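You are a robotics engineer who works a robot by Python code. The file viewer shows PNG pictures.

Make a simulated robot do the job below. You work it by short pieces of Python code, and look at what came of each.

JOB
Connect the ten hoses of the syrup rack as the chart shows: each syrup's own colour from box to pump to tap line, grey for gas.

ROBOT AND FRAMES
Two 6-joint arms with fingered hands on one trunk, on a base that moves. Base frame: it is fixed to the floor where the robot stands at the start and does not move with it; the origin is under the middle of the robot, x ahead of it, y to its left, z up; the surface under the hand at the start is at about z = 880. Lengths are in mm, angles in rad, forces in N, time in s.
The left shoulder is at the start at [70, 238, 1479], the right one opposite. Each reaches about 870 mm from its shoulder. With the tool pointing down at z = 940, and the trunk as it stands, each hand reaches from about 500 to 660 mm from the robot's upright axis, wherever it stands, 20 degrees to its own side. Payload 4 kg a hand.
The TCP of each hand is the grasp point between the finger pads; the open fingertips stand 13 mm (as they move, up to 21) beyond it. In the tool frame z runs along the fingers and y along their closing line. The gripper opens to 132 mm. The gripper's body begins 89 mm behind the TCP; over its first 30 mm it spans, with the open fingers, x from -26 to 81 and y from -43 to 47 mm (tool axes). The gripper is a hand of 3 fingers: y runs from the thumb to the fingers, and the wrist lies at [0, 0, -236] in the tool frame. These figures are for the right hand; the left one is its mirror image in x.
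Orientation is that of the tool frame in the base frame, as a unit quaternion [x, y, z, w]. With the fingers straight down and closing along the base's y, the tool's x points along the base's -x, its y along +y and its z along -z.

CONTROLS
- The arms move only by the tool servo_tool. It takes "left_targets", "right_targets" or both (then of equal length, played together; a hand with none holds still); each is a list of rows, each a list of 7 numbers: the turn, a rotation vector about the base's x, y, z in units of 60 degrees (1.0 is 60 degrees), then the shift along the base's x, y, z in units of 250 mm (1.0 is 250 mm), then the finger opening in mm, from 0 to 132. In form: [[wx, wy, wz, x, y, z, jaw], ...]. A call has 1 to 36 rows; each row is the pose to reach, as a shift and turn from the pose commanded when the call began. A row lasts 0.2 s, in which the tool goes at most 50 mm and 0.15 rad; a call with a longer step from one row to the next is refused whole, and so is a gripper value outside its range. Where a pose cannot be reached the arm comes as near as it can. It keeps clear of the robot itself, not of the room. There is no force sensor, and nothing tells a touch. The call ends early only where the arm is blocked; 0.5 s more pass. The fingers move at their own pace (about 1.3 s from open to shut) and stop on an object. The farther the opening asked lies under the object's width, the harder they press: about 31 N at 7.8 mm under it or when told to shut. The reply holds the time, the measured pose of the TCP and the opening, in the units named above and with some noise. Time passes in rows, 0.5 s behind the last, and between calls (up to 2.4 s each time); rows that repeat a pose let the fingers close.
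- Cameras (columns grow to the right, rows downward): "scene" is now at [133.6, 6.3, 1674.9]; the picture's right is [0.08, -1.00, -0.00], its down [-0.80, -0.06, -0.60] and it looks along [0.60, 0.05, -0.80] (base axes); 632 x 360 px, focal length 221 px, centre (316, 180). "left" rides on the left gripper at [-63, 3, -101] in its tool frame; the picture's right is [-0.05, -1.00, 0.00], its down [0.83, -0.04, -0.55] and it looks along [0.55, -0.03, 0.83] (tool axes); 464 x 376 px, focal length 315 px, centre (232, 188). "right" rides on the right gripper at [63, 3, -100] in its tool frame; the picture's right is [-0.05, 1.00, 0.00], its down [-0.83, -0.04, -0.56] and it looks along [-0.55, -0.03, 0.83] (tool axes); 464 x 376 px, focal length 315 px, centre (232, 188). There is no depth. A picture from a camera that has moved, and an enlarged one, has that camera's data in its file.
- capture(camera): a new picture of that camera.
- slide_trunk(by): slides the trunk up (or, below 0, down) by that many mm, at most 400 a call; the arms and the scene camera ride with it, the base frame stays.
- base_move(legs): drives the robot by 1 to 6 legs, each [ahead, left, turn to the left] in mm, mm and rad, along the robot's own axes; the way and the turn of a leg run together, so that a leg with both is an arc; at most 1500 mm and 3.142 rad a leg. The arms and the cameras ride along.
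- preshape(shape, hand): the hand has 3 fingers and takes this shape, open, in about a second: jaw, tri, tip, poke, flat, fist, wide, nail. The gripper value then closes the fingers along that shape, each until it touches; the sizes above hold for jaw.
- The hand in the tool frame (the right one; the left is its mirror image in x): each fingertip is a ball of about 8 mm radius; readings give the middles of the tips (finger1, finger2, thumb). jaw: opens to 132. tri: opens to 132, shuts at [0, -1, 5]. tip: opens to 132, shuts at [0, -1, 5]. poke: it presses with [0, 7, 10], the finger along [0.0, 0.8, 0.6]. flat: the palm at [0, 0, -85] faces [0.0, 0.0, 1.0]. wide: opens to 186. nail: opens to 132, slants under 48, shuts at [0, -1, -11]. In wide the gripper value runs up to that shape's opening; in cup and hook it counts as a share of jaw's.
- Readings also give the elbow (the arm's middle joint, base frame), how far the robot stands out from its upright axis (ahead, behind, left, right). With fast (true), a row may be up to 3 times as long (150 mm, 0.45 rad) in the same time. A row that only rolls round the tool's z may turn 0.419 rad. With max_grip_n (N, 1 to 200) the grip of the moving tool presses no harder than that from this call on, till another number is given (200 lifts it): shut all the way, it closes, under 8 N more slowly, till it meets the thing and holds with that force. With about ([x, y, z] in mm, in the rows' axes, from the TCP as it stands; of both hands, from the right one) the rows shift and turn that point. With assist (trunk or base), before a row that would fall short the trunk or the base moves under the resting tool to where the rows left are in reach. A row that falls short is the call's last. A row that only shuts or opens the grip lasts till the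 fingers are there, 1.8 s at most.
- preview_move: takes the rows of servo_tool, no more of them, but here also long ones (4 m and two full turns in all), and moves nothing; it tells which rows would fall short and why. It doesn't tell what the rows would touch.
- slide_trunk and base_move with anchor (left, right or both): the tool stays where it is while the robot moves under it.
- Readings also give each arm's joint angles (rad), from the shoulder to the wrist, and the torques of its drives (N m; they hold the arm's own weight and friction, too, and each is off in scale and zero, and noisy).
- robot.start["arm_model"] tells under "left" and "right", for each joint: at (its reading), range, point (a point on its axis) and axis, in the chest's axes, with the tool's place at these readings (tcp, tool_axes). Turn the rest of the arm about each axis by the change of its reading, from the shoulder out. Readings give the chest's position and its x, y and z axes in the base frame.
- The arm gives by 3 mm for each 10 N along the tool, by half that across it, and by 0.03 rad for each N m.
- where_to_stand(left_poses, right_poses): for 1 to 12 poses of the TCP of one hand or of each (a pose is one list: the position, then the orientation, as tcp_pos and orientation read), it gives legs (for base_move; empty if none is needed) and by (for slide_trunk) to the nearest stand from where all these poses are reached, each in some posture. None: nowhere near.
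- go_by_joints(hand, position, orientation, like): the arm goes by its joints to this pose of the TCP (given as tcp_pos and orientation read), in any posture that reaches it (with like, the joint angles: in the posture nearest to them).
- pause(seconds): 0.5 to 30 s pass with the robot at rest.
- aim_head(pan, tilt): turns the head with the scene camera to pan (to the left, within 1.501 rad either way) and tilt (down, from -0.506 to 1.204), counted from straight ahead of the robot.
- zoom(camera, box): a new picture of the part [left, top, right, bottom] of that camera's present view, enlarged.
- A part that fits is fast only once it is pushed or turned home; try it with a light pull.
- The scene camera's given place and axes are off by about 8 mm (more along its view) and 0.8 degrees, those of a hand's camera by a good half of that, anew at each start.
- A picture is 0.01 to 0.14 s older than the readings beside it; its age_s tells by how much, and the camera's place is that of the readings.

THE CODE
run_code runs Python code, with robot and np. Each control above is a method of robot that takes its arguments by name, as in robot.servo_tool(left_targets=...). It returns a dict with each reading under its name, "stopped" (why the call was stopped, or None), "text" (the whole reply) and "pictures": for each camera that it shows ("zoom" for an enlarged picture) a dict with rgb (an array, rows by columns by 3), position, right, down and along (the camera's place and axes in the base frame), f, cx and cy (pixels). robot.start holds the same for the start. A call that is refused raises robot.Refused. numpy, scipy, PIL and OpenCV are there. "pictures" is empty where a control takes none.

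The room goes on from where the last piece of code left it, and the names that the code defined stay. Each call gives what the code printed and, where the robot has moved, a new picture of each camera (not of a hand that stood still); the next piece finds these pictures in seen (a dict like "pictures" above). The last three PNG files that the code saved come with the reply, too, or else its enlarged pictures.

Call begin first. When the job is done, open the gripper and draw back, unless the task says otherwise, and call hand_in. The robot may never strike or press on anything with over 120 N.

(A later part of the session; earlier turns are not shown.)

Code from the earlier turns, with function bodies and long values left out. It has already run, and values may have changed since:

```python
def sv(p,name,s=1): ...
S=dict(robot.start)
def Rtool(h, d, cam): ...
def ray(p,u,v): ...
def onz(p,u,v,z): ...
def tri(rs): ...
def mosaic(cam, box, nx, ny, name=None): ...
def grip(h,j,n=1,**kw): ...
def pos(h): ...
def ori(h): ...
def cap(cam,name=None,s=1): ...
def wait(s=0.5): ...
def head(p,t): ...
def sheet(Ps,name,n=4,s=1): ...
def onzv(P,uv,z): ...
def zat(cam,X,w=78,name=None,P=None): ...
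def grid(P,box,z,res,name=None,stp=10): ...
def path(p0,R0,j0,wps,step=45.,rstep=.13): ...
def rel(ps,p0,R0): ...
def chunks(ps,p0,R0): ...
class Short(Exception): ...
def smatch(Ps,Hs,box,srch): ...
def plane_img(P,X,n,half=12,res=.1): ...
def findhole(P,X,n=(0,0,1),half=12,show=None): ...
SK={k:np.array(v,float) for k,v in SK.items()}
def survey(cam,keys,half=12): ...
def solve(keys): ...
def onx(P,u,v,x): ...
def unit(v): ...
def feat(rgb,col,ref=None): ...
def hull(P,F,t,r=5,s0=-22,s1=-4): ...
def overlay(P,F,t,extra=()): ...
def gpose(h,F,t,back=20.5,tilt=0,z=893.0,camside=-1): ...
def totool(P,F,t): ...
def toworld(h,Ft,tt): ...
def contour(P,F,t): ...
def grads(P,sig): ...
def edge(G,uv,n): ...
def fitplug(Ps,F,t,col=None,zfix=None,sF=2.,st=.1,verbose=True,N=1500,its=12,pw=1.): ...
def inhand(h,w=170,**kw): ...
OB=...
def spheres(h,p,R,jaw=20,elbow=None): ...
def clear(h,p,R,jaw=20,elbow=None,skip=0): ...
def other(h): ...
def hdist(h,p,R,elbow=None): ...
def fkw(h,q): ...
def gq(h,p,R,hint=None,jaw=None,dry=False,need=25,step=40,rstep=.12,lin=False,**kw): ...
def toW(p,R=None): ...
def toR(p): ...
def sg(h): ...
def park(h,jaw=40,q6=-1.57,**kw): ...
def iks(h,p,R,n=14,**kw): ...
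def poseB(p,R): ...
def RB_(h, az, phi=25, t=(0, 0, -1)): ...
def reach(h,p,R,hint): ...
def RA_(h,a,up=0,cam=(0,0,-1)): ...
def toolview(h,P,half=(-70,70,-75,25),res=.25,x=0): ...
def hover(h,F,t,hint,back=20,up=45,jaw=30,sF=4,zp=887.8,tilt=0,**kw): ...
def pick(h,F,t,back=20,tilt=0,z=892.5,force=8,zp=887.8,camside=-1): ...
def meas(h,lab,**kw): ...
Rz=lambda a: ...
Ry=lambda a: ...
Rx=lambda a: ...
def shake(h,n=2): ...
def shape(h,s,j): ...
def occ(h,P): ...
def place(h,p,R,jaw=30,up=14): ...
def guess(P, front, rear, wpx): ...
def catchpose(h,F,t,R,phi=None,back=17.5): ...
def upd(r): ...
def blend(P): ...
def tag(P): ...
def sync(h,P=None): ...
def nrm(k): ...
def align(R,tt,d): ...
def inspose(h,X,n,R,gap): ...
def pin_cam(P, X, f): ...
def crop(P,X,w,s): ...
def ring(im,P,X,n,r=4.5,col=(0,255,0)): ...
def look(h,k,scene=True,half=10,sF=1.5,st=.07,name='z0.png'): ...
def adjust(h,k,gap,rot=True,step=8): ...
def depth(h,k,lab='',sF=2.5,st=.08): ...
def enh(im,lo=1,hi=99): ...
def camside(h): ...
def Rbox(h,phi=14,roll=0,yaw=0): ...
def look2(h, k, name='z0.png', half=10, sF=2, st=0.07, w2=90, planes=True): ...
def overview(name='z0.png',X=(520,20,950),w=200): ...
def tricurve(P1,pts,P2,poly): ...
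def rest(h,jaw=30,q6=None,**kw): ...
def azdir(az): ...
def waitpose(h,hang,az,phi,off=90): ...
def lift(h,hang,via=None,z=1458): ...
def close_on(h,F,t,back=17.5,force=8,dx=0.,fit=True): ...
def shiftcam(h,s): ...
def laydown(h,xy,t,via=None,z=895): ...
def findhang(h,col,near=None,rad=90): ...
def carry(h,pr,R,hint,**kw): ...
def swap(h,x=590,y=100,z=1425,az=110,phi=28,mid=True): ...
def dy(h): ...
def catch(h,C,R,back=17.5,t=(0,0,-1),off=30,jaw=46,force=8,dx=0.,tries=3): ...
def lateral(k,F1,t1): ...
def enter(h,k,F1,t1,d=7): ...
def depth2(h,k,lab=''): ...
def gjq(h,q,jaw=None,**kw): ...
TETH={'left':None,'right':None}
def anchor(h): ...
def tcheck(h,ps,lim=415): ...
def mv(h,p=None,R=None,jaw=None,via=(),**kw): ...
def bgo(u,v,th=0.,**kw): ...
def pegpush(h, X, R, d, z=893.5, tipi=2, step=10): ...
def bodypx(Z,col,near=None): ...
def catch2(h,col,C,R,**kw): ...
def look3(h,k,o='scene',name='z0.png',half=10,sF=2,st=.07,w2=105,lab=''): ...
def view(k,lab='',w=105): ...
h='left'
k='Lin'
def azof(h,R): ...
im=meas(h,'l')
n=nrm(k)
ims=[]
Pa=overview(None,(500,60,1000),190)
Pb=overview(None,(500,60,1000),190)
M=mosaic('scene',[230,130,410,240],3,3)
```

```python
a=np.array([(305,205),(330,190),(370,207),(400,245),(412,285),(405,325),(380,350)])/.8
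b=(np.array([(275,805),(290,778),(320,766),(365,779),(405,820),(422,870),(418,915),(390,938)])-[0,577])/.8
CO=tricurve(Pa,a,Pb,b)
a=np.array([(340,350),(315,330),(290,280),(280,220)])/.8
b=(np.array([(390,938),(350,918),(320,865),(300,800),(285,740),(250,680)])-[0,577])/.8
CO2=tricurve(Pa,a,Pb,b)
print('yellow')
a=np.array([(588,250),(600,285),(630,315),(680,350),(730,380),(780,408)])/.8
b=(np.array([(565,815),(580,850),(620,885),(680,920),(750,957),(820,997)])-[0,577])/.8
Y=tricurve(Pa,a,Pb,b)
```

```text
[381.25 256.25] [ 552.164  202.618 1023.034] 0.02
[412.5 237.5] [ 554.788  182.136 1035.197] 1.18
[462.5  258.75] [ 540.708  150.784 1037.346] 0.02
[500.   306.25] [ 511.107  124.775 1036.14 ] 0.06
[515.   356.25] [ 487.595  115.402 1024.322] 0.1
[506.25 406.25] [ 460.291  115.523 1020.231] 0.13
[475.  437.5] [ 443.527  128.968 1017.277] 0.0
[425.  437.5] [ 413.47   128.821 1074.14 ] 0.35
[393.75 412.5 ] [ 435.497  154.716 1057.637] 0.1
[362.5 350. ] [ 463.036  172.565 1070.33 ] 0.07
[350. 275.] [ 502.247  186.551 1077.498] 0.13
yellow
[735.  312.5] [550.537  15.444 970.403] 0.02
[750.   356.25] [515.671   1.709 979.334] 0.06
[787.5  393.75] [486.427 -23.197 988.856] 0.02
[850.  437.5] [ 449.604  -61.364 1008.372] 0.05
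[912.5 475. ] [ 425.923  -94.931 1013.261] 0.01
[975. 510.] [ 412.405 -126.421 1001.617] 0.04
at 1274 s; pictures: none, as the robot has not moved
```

```python
P=cap('scene'); print(P['along'],[k for k in S.keys()])
head(-.55,1.15); a=cap('scene'); sv(a,'z0.png'); 
M=mosaic('scene',[100,20,532,340],2,2,'z0.png')
head(0,.93); print(cap('scene')['along'])
```

```text
[ 0.578  0.009 -0.816] ['stopped', 'text', 'clock', 'left_tcp_pos', 'left_orientation', 'left_finger_gap', 'left_shape', 'left_fingertips', 'left_joint angles', 'left_joint torques', 'left_elbow', 'right_tcp_pos', 'right_orientation', 'right_finger_gap', 'right_shape', 'right_fingertips', 'right_joint angles', 'right_joint torques', 'right_elbow', 'trunk travel left (down, up)', 'robot x, y, heading', 'stands out', 'chest position', 'chest axes', 'head pan, tilt', 'pictures', 'arm_model', 'left hand out of reach, approached as far as the arm can', "left joints allow a turn about the tool's z of", 'right hand out of reach, approached as far as the arm can', "right joints allow a turn about the tool's z of", 'stopped in row 1 (right hand)', 'cut short']
[ 0.595  0.009 -0.804]
at 1277 s; pictures: scene, z0.png
```

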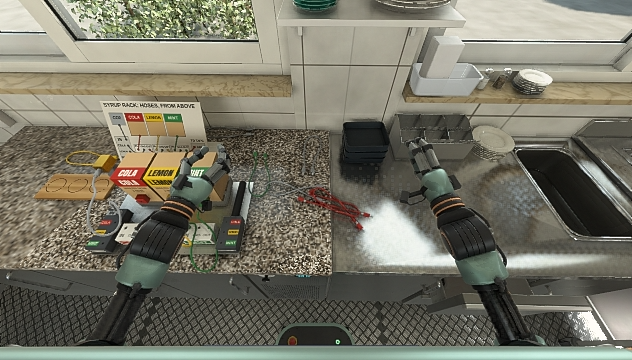

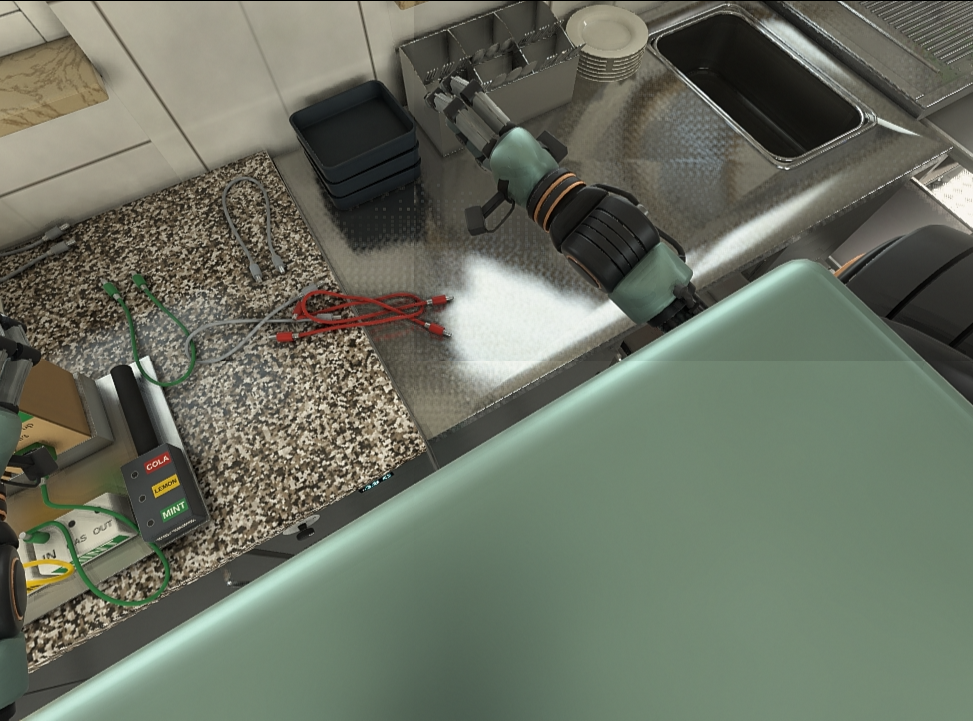

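```python
head(0,.954)
M=mosaic('scene',[380,240,632,345],2,1,'z0.png'); print(S['stands out'],S['trunk travel left (down, up)'])
P=cap('scene')
for px in [(440,303),(470,305),(560,312),(630,322)]:
    print(px,[onz(P,*px,z) for z in (0,150,300,700)])
```

```text
[549.0, 270.0, 456.0, 450.0] [-926.0, 14.0]
(440, 303) [array([  339.923, -1341.256,     0.   ]), array([  324.195, -1268.995,   150.   ]), array([  308.466, -1196.734,   300.   ]), array([  266.524, -1004.038,   700.   ])]
(470, 305) [array([  328.934, -1535.221,    -0.   ]), array([  314.186, -1445.663,   150.   ]), array([  299.437, -1356.104,   300.   ]), array([  260.108, -1117.281,   700.   ])]
(560, 312) [array([  291.059, -2101.122,     0.   ]), array([  279.688, -1961.098,   150.   ]), array([  268.317, -1821.073,   300.   ]), array([  237.995, -1447.673,   700.   ])]
(630, 322) [array([  237.903, -2507.484,    -0.   ]), array([  231.272, -2331.221,   150.   ]), array([  224.642, -2154.957,   300.   ]), array([  206.961, -1684.921,   700.   ])]
at 1278 s; pictures: scene, z0.png
```

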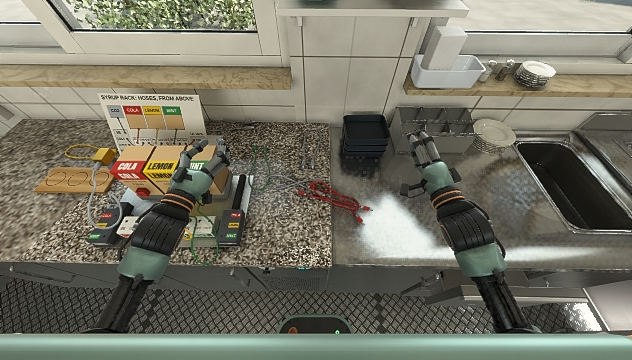

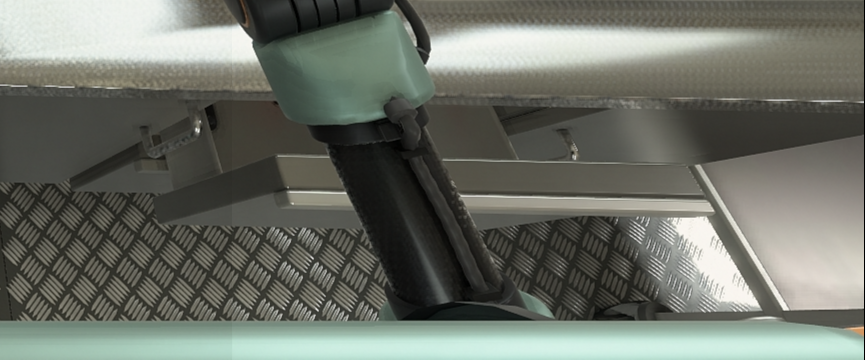

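```python
h='right'
Fa=np.array([585,-741,874.]); ta=unit([-.28,-.96,0])
p,R=gpose(h,Fa,ta,back=20); park(h,jaw=30,q6=0,quiet=True); shape(h,'nail',28)
gq(h,p+[0,0,40],R,hint=[.3,0,0,1.3,0,-1.5,.3],lin=True)
P=sync(h); C,_=None,None
Zh=zat(h,Fa-10*ta,200,P=P); a,w=bodypx(Zh,'red',(232,188,120)); print(a,w, guess(Zh,a,a,w))
mv(h,p+[-45,0,50],quiet=True); P2=sync(h); Z2=zat(h,Fa-10*ta,200,P=P2); b,w=bodypx(Z2,'red',(232,188,120)); C,e=tri([ray(Zh,*a),ray(Z2,*b)]); print(C,e)
Fa,ta=fitplug([Zh,Z2],C+13*ta,ta,sF=3,st=.12)
sheet([overlay(Zh,Fa,ta),overlay(Z2,Fa,ta)],'z0.png',2)
```

```text
right [ 588.985 -722.758  934.6  ] q [ 0.478 -0.059  0.     1.065 -0.049 -1.545  0.316] gap 29.5
[260.814 159.699] 62.0 [ 595.315 -733.491  857.97 ]
[ 595.436 -732.198  859.646] [0.55, 0.55]
plug F [ 592.848 -742.805  857.363] t [-0.256 -0.962 -0.096] score 88.2
at 1287 s; pictures: scene, right, z0.png
```

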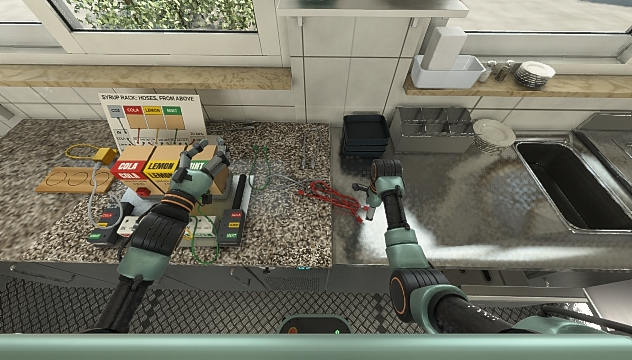

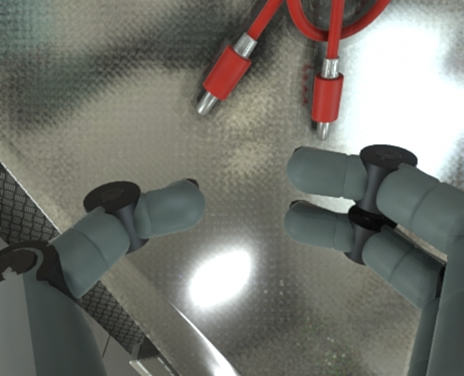

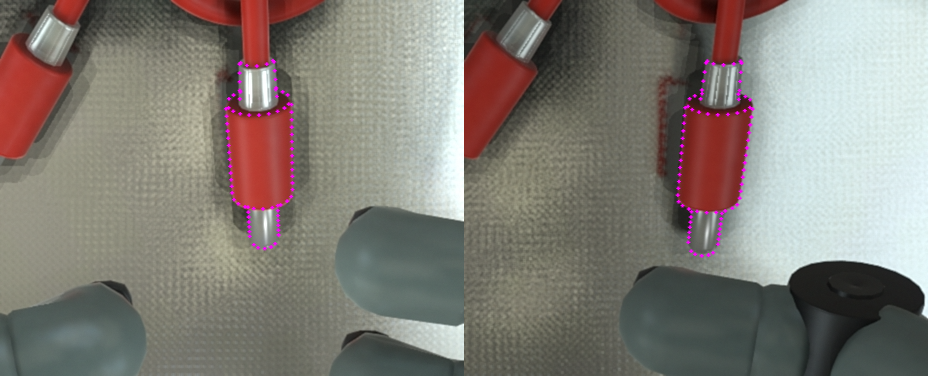

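```python
OB['sink'][5]=850; OB['door']=[220,420,-1700,-1000,0,850]
hang=toW([560,85,0]); print(hang)
p,R=waitpose('left',hang,110,28,off=130)
gq('left',p+[0,0,15],R,hint=[.3,0,0,1.4,.5,-1.5,-2.7],jaw=46,quiet=True)
ta=unit(ta*[1,1,0]); p,R=gpose(h,Fa,ta,back=20,z=847.2); mv(h,p+[0,0,35],R,quiet=True)
im=pick(h,Fa,ta,z=847.4,back=20,force=5,zp=858.2)
if S['right_finger_gap']>6:
    mv(h,pos(h)+[0,0,40],step=8,quiet=True)
    lift(h,hang)
    print(S['right_finger_gap'],S['right_fingertips'])
    C,P=findhang('left','red',hang,150)
sheet([im,cap('left')['rgb']],'z0.png',2)
overview('z1.png',(620,-500,1000),220);
```

```text
[ 590.027 -431.914    0.   ]
left q1 [ 0.213  0.202  0.     1.536  0.658 -1.575 -2.758] rows 19 clear (22.1, 'boxes', 10) hands 302.1 min [ 545.565 -309.754  999.28 ] max [ 598.955 -202.234 1257.098]
Traceback (most recent call last):
  File "code173", line 4, in <module>
    gq('left',p+[0,0,15],R,hint=[.3,0,0,1.4,.5,-1.5,-2.7],jaw=46,quiet=True)
    ~~^^^^^^^^^^^^^^^^^^^^^^^^^^^^^^^^^^^^^^^^^^^^^^^^^^^^^^^^^^^^^^^^^^^^^^
  File "code31", line 50, in gq
    if cl[0]<need or hd<15: raise Short('clearance')
                            ^^^^^^^^^^^^^^^^^^^^^^^^
Short: clearance
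at 1287 s; pictures: none, as the robot has not moved
```

```python
hang=toW([540,85,0]); print(hang)
p,R=waitpose('left',hang,112,28,off=115)
gq('left',p+[0,0,15],R,hint=[.3,0,0,1.4,.5,-1.5,-2.7],jaw=46,quiet=True)
ta=unit(ta*[1,1,0]); p,R=gpose(h,Fa,ta,back=20,z=847.2); mv(h,p+[0,0,35],R,quiet=True)
im=pick(h,Fa,ta,z=847.4,back=20,force=5,zp=858.2)
if S['right_finger_gap']>6:
    mv(h,pos(h)+[0,0,40],step=8,quiet=True)
    lift(h,hang)
    print(S['right_finger_gap'],S['right_fingertips'])
    C,P=findhang('left','red',hang,150)
sheet([im,cap('left')['rgb']],'z0.png',2)
overview('z1.png',(620,-500,1000),220);
```

```text
[ 570.027 -431.934    0.   ]
plug F [ 592.661 -743.348  857.193] t [-0.254 -0.964 -0.083] score 34.4
down [ 596.892 -724.927  848.874] want [ 597.756 -724.008  847.4  ]
gap 10.8 [[11.8, 11.1, -10.8], [-12.2, 11.6, -11.1], [0.3, -16.1, -12.0]]
right [ 579.702 -431.478 1460.1  ] q [ 0.717 -0.255  0.     1.607  1.318 -1.583 -2.395] gap 0.0
0.0 [[12.5, 2.8, -11.4], [-12.6, 3.1, -11.4], [0.3, -5.5, -13.1]]
no hanging plug found
at 1309 s; pictures: scene, right, left, z0.png, z1.png
```

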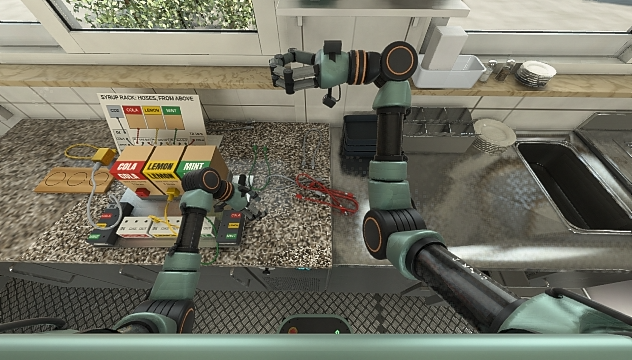

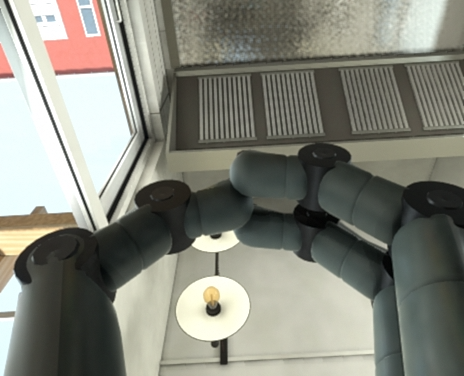

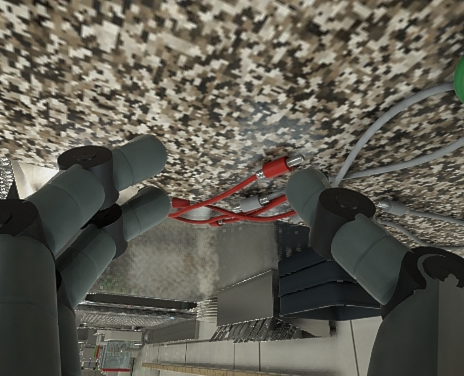

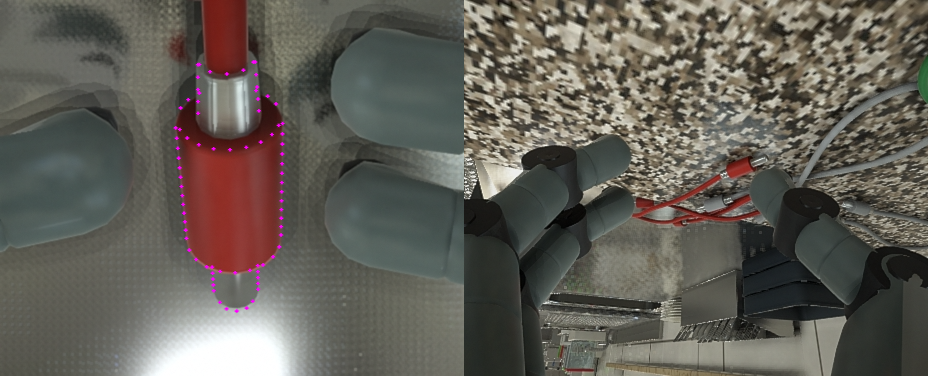

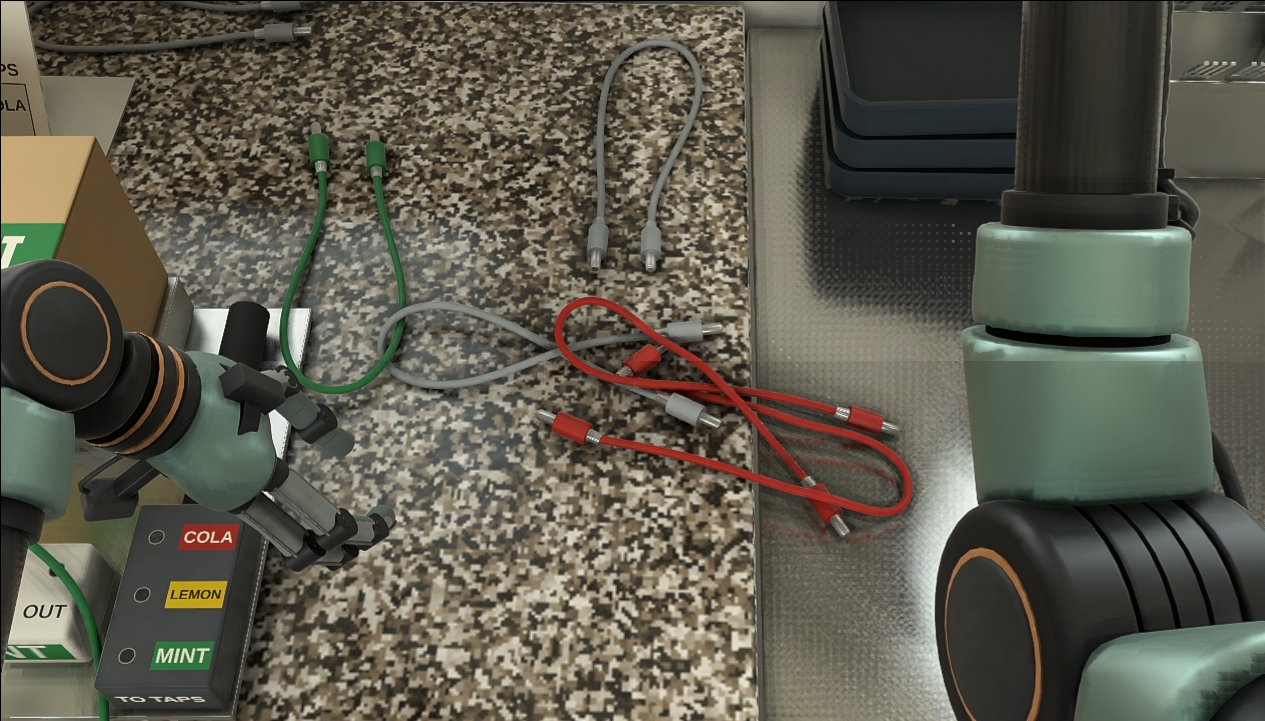

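```python
mv('left',pos('left')+[-30,-20,120],step=40,quiet=True); rest('left',quiet=True)
grip('right',28,max_grip_n=10); park('right',jaw=28,q6=-2.4,quiet=True)
bgo(55,-255,0)
h='right'
F1_=np.array([657,-447,887.8]); t1_=unit([.42,.9,0])
P=cap('scene'); Z=zat('scene',F1_,105,P=P); a,w=bodypx(Z,'red',(316,180,90)); C=onz(Z,*a,887.8); print(C)
F1_,t1_=fitplug([Z],C+13*t1_,t1_,zfix=887.8,sF=3,st=.15)
F1_,t1_,im=hover(h,F1_,t1_,[.4,0,0,1.2,0,-1.5,-2.7],jaw=28,up=35)
sheet([im],'z0.png',1)
```

```text
base [  53.189 -261.386    0.   ] 
[ 635.863 -452.244  887.8  ]
plug F [ 641.674 -440.45   887.861] t [0.429 0.903 0.007] score 55.0
right [ 631.985 -460.864  927.3  ] q [ 0.559 -0.065  0.     0.918 -0.058 -1.475 -2.66 ] gap 25.2
plug F [ 642.456 -439.029  887.668] t [0.426 0.905 0.002] score 45.6
at 1326 s; pictures: scene, right, left, z0.png
```

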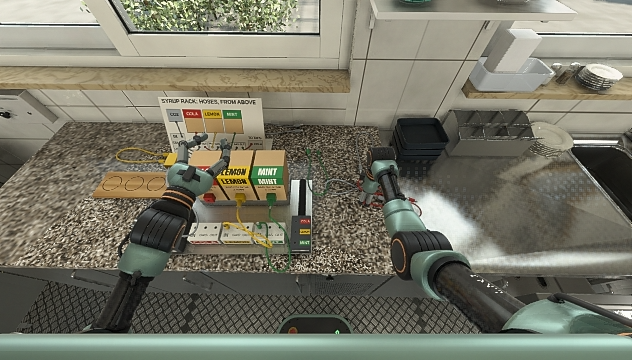

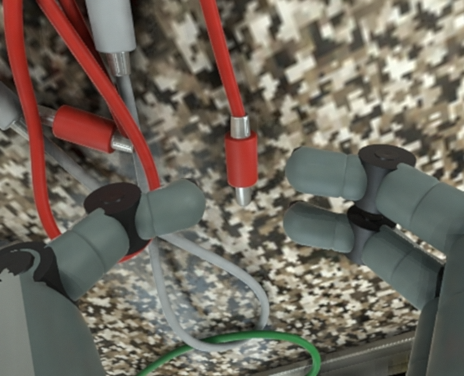

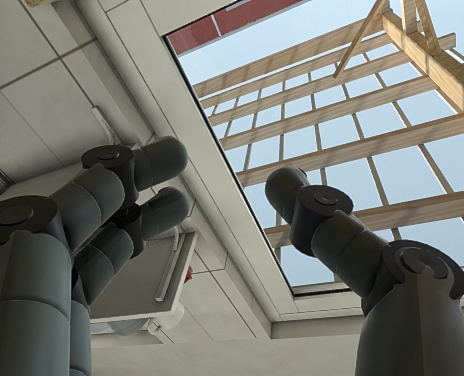

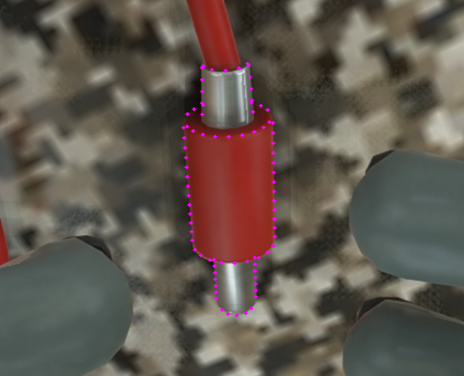

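```python
grip(h,29,max_grip_n=10)
im=pick(h,F1_,t1_,z=877,back=20,force=5); ims=[im]
if S['right_finger_gap']>6:
    mv(h,pos(h)+[0,0,32],step=8,quiet=True); ims.append(zat(h,pos(h),220)['rgb']); print(S['right_finger_gap'])
    Rm=Rtool(h,[.2,.68,-.7],[-.2,-.68,-.7])
    gq(h,[610,-500,1120],Rm,hint=[.4,.2,0,1.5,1.,-1.5,-2.6],lin=True,step=25,need=8); ims.append(zat(h,pos(h),220)['rgb'])
sheet(ims,'z0.png',3)
overview('z1.png',(620,-550,950),200);
```

```text
plug F [ 641.721 -439.835  887.57 ] t [0.428 0.904 0.001] score 42.9
down [ 634.797 -458.131  877.731] want [ 633.17  -457.914  877.   ]
gap 8.8 [[11.8, 7.8, -11.0], [-11.3, 13.7, -10.6], [-0.8, -16.3, -12.4]]
8.4
right [ 610.635 -497.15  1121.3  ] q [ 0.358  0.459  0.     1.503  1.211 -1.604 -2.752] gap 8.1
at 1337 s; pictures: scene, right, z0.png, z1.png
```

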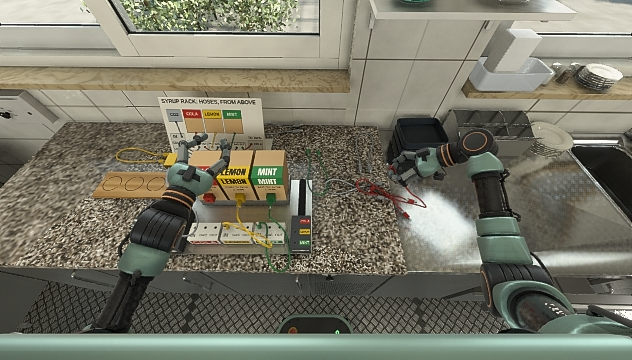

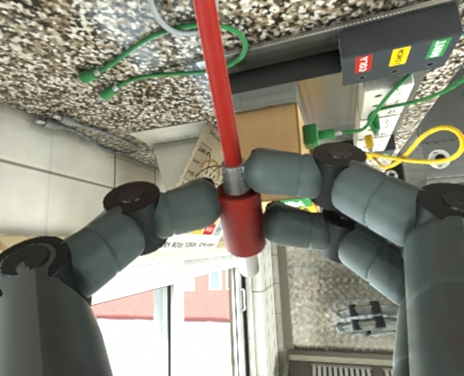

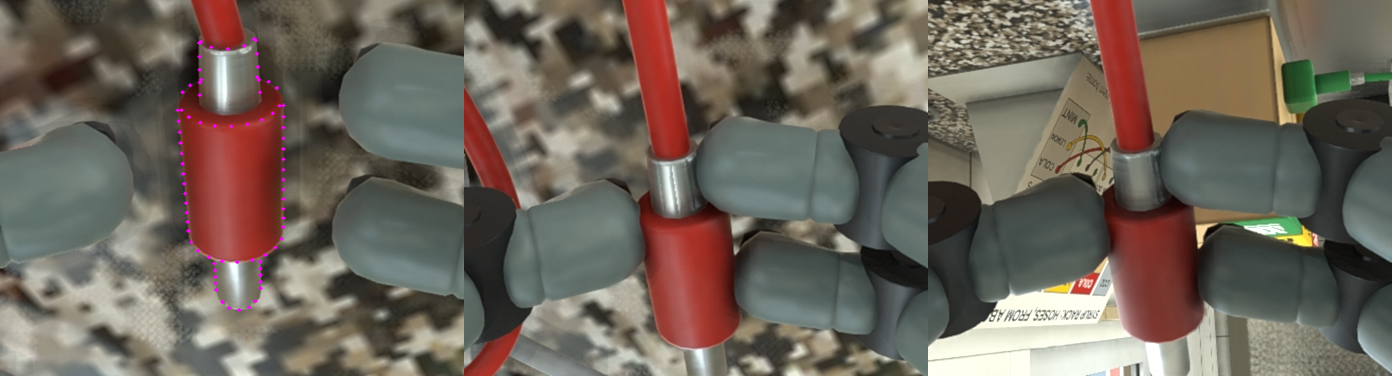

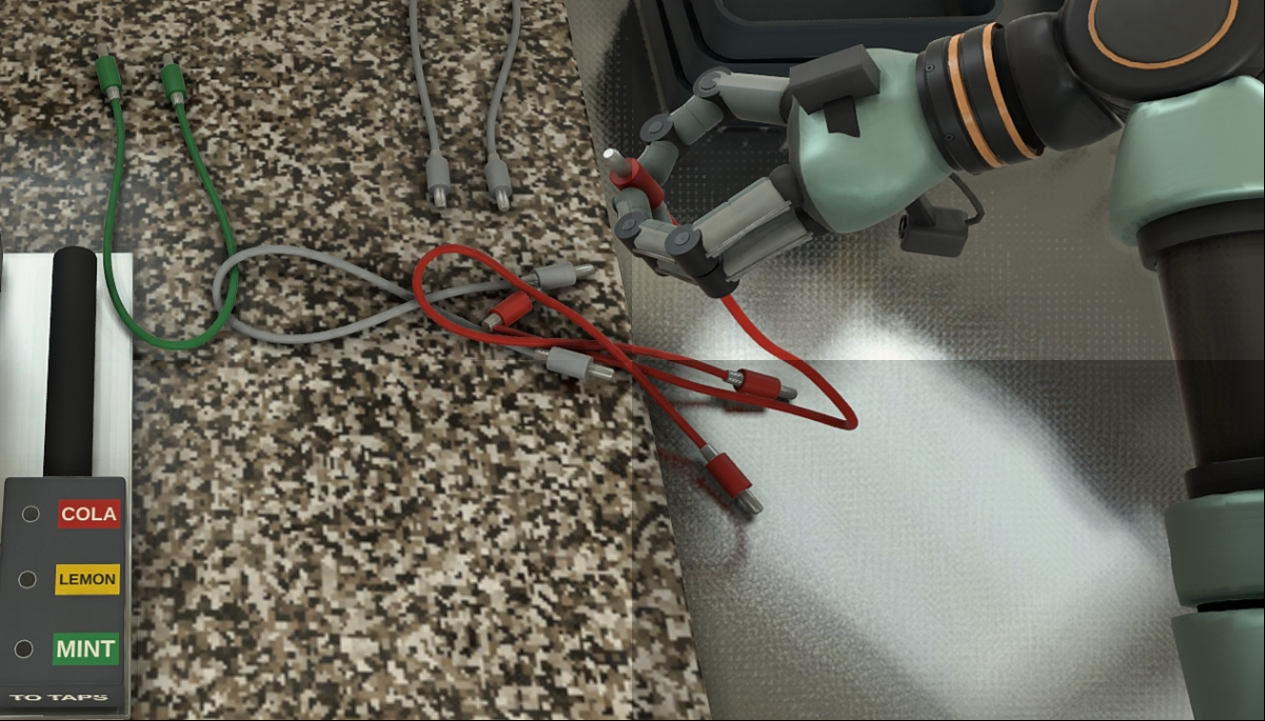

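```python
bgo(20,-545,0)
Rm=Rtool(h,[.1,.92,-.35],[0,-.35,-.92])
gq(h,[580,-730,1340],Rm,hint=[.6,.1,0,1.5,1.3,-1.5,-2.5],lin=True,step=20,need=8); print(S['right_finger_gap'])
overview('z1.png',(620,-600,1000),220);
```

```text
base [  20.383 -536.332   -0.004] 
right [ 579.483 -728.678 1340.9  ] q [ 0.625  0.503  0.     1.543  1.71  -1.7   -2.592] gap 7.5
7.5
at 1345 s; pictures: scene, right, left, z1.png
```

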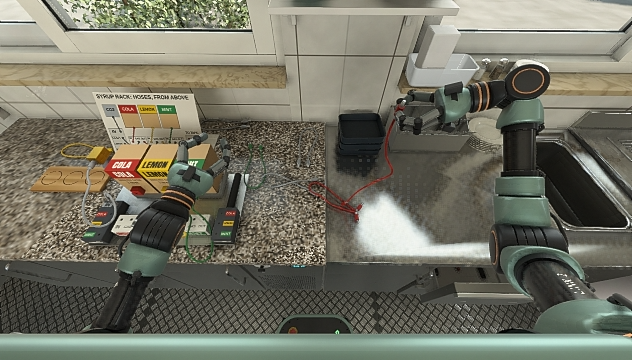

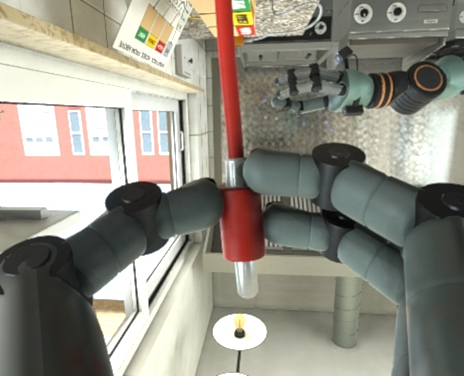

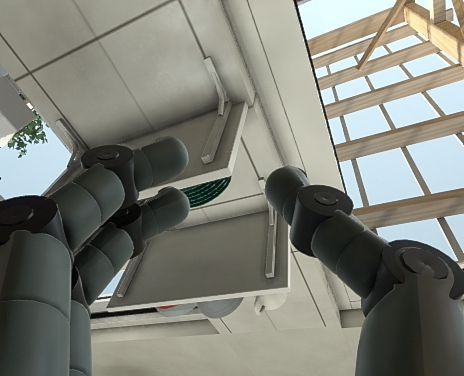

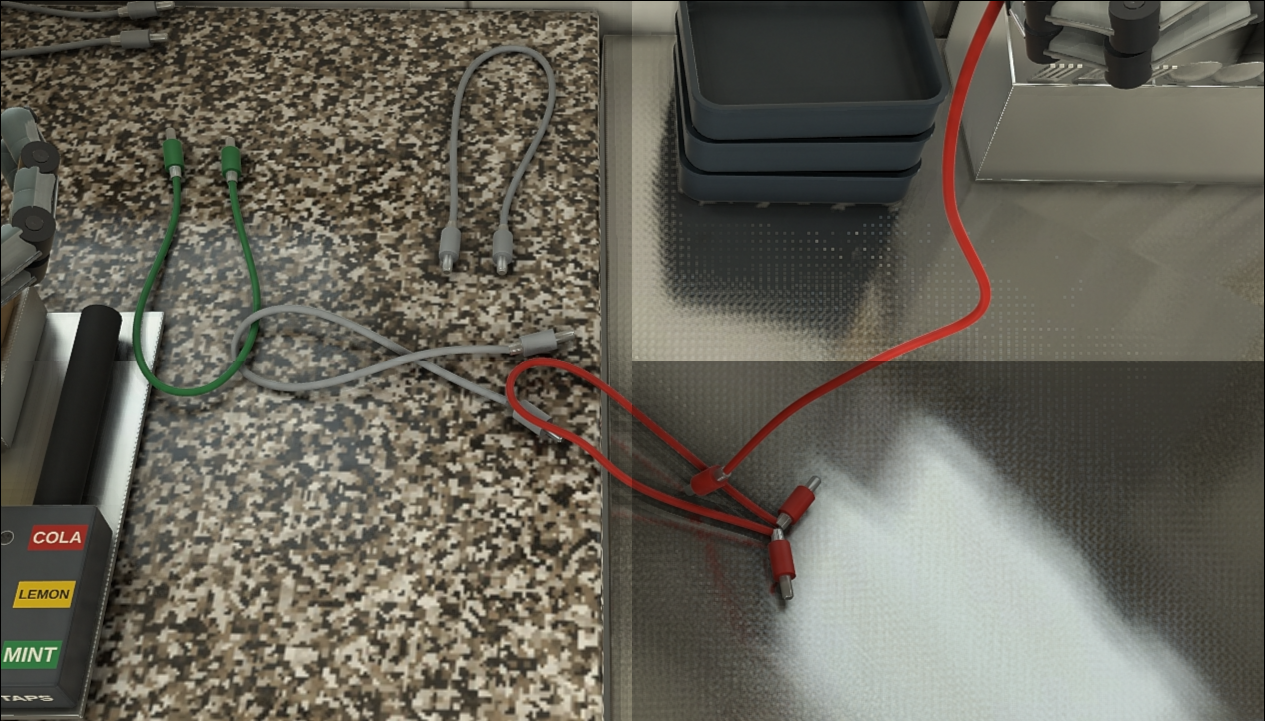

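```python
hang=toW([560,85,0])
gq(h,[585,-640,1450],RA_(h,90,0,(0,0,-1)),hint=[.8,.2,0,1.4,1.5,-1.5,-2.4],lin=True,step=25,need=8,quiet=True)
gq(h,[hang[0]+5,hang[1],1455],RA_(h,90,0,(0,0,-1)),hint=[.8,-.2,0,1.4,1.4,-1.5,-2.4],lin=True,step=22,need=8)
p,R=waitpose('left',hang,112,28,off=115)
gq('left',p+[0,0,10],R,hint=[.3,0,0,1.4,.5,-1.5,-2.7],jaw=46,quiet=True)
C,P=findhang('left','red',hang,150); print(S['right_finger_gap'],S['clock'])
overview('z1.png',(600,-480,1100),220);
```

```text
right [ 584.719 -451.879 1456.7  ] q [ 0.749 -0.239  0.     1.538  1.332 -1.566 -2.429] gap 7.7
hang px 239 207 w 27.6 -> [ 562.36  -394.805  977.499]
7.7 1355.9
at 1356 s; pictures: scene, right, left, z1.png
```

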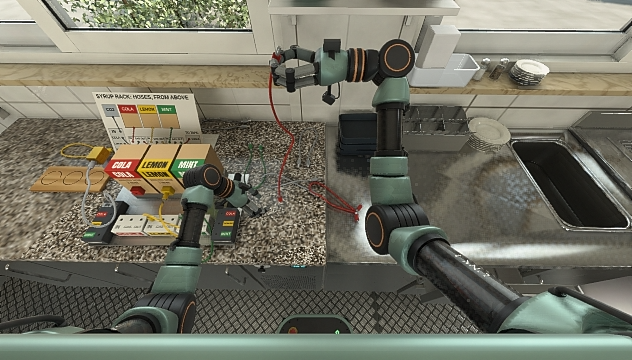

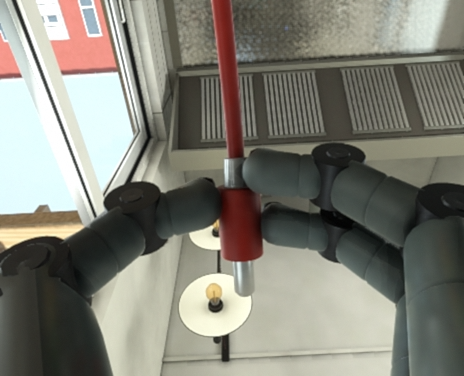

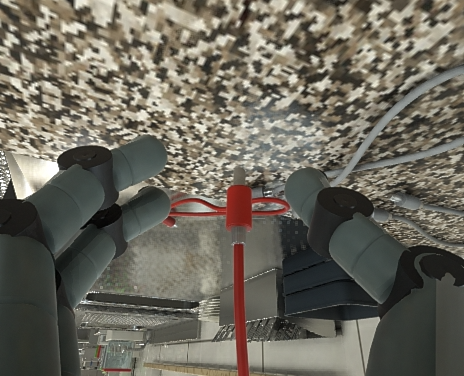

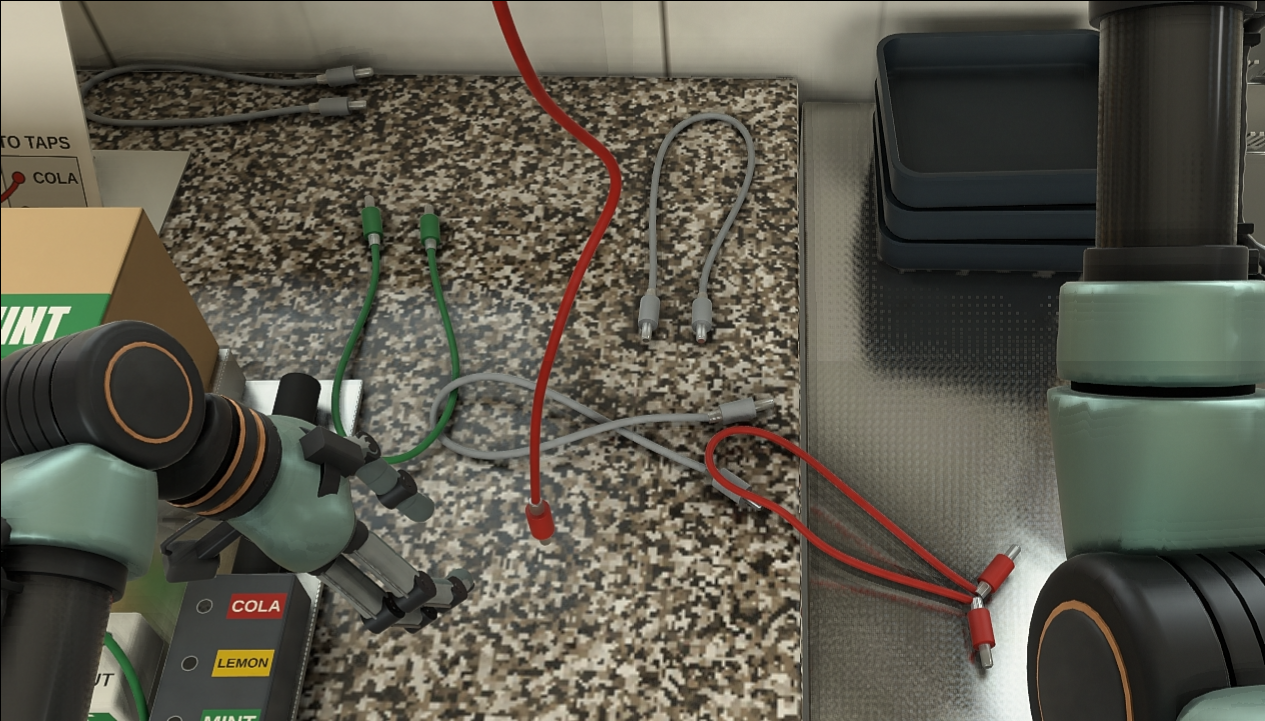

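```python
def still(h,col,near,n=3):
    Cs=[]
    for i in range(n):
        C,P=findhang(h,col,near,150); Cs.append(C); wait(.5) if i<n-1 else None
    print('spread',np.ptp(Cs,axis=0)); return np.mean(Cs,0),np.ptp(Cs,axis=0)[:2].max()
C,sp=still('left','red',hang)
if sp<14: catch2('left','red',C,RB_('left',112,28))
print(S['right_finger_gap'],S['clock'])
```

```text
hang px 239 207 w 27.6 -> [ 562.36  -394.805  977.499]
hang px 239 208 w 27.6 -> [ 562.448 -394.857  977.616]
hang px 239 208 w 27.2 -> [ 563.148 -396.418  977.503]
spread [0.788 1.613 0.116]
hang px 222 216 w 29.6 -> [ 566.26  -400.814  972.936]
hang px 218 186 w 34.0 -> [ 569.5   -411.056  968.414]
plug F [ 569.293 -409.697  957.691] t [-0.044  0.087 -0.995] score 42.1
 move [  6.15  -19.634  -4.047] t in tool [-0.553  0.008  0.833]
plug F [ 569.898 -410.446  957.807] t [-0.012  0.025 -1.   ] score 45.0
 move [-0.932  0.386  1.062] t in tool [-0.494  0.002  0.87 ]
 try 0 dx 0.0 dy 0.3 9.5 [[-11.9, 13.8, 5.1], [11.4, 13.5, 4.4], [0.1, -11.0, 4.3]]
left in hand [-7.044  3.008 19.458] [-0.49  -0.044  0.871] world [ 568.322 -412.13   957.928] [ 0.03   0.033 -0.999] score 29.9
7.8 1362.9
at 1363 s; pictures: scene, left, z0.png
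```

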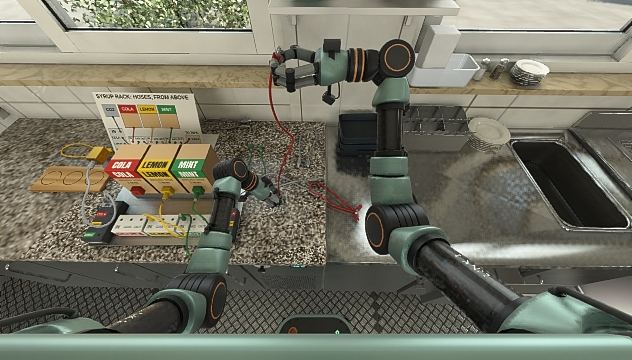

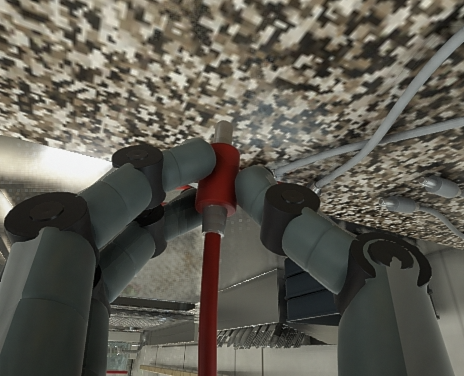

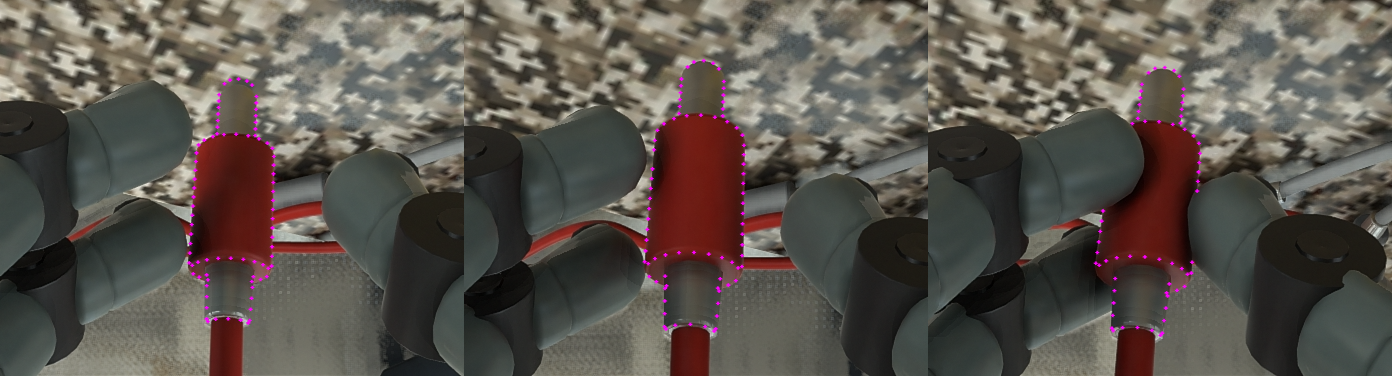

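```python
mv('left',pos('left')+[-35,-35,20],step=20,quiet=True)
laydown('right',[500,-755],[.7,-.7,0],z=865)
print(pos('right'),dy('left'))
a=cap('right')['rgb']
hang=swap('left',x=550)
print(hang,dy('left'),S['clock'])
C,P=findhang('right','red',hang,150)
sheet([a,P['rgb']],'z0.png',2)
```

```text
gap 7.3
[ 486.567 -741.186  969.   ] -1.0
Traceback (most recent call last):
  File "code116", line 9, in swap
    gq(h,*toW([x,-s*y,z-115],RA_(h,90,0,(0,0,1))),hint=[.8,-.2,0,1.4,1.4,-1.5,.7],step=30,rstep=.11,quiet=True)
    ~~^^^^^^^^^^^^^^^^^^^^^^^^^^^^^^^^^^^^^^^^^^^^^^^^^^^^^^^^^^^^^^^^^^^^^^^^^^^^^^^^^^^^^^^^^^^^^^^^^^^^^^^^^
  File "code31", line 51, in gq
    return mv(h,via=[(a,b,j) for a,b,_ in W[:-1]],p=p,R=R,jaw=j,step=49,rstep=.149,**kw)
  File "code125", line 14, in mv
    tcheck(h,[np.array(w[0],float) for w in list(via)+[(p,)] if w[0] is not None]+[pos(h)]); return _mv0(h,p,R,jaw,via=via,**kw)
                                                                                                    ~~~~^^^^^^^^^^^^^^^^^^^^^^^^
  File "code19", line 38, in mv
    if 'every row is in reach' not in t: raise Short(t.split('\n')[0])
                                         ^^^^^^^^^^^^^^^^^^^^^^^^^^^^^
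Short: left hand would fall short: row 20, 21, 22, 23 (row 20: the arm would meet the robot's body; short by 12.0 mm and 0.105 rad; the last pose is in reach with the trunk moved by -200.0 mm; with assist the robot looks for a place from which the rows are in reach)
at 1389 s; pictures: scene, right, left
```

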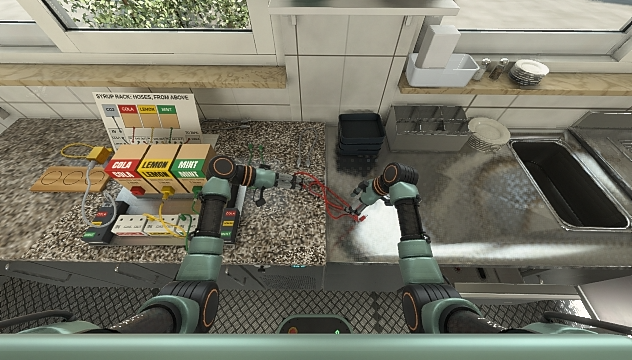

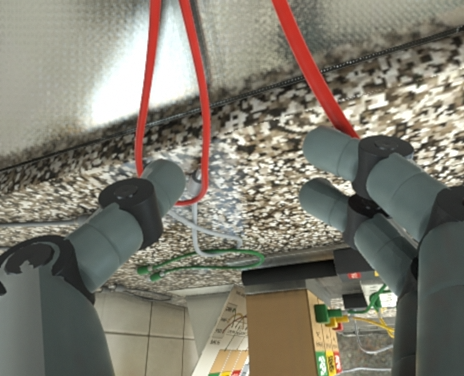

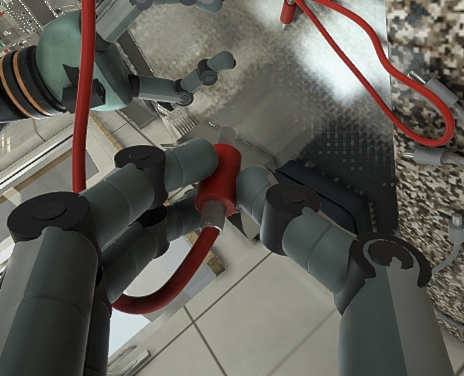

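```python
print(S['left_joint angles'],dy('left'),pos('left'))
overview('z1.png',(530,-560,1000),150);
```

```text
[0.241, 0.035, 0.0, 1.529, 1.051, -1.522, -1.855] -1.0999999999999996 [ 550.48  -487.641 1088.3  ]
at 1389 s; pictures: z1.png
```

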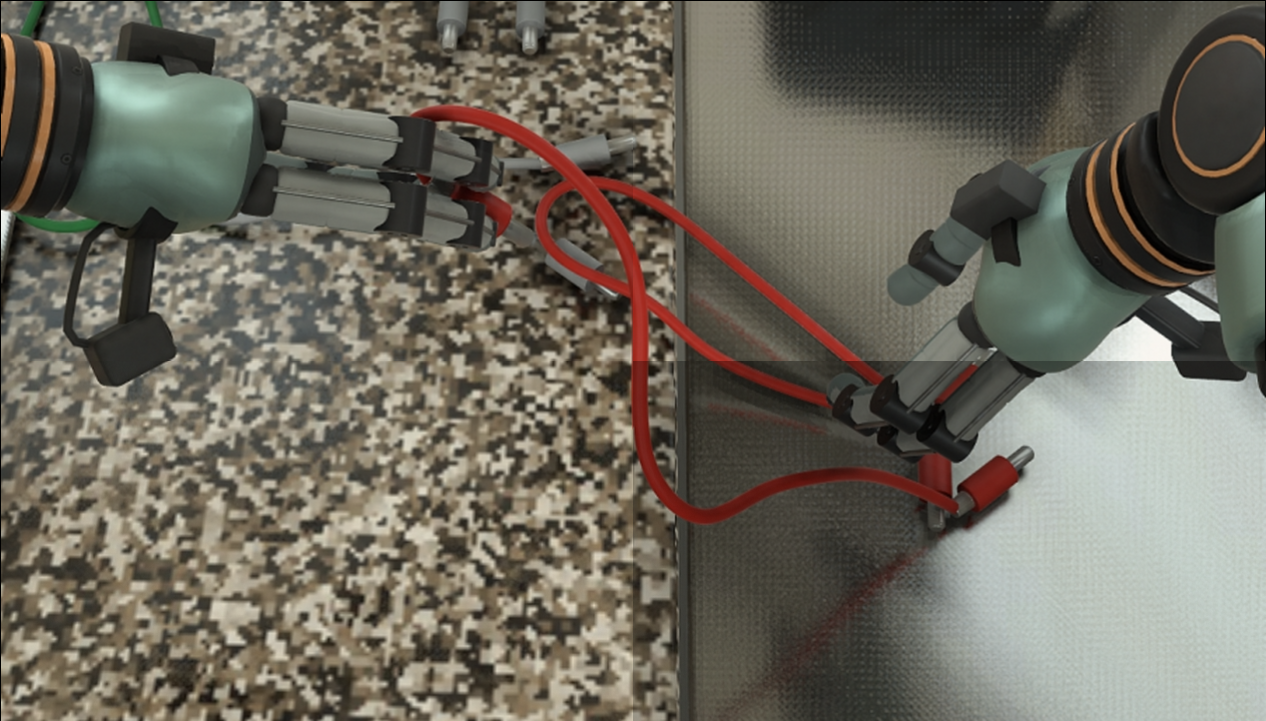

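```python
h='left'
gq(h,*toW([578,-90,1310],RA_(h,90,0,(0,0,1))),hint=[.8,-.2,0,1.4,1.4,-1.5,.7],step=30,rstep=.11,quiet=True)
mv(h,toW([578,-90,1425]),step=10); print(dy(h))
hang=toW([590,-25,0])
C,sp=still('right','red',hang)
overview('z1.png',(600,-560,1100),220);
```

```text
left [ 597.947 -628.754 1425.3  ] q [ 0.731 -0.236  0.     1.456  1.335 -1.545  0.613] gap 8.7
-0.3000000000000007
hang px 204 251 w 22.0 -> [ 614.657 -575.72   972.461]
hang px 211 252 w 22.0 -> [ 610.349 -573.471  973.334]
hang px 212 252 w 22.0 -> [ 609.756 -572.971  973.695]
spread [4.901 2.749 1.233]
at 1404 s; pictures: scene, left, z1.png
```

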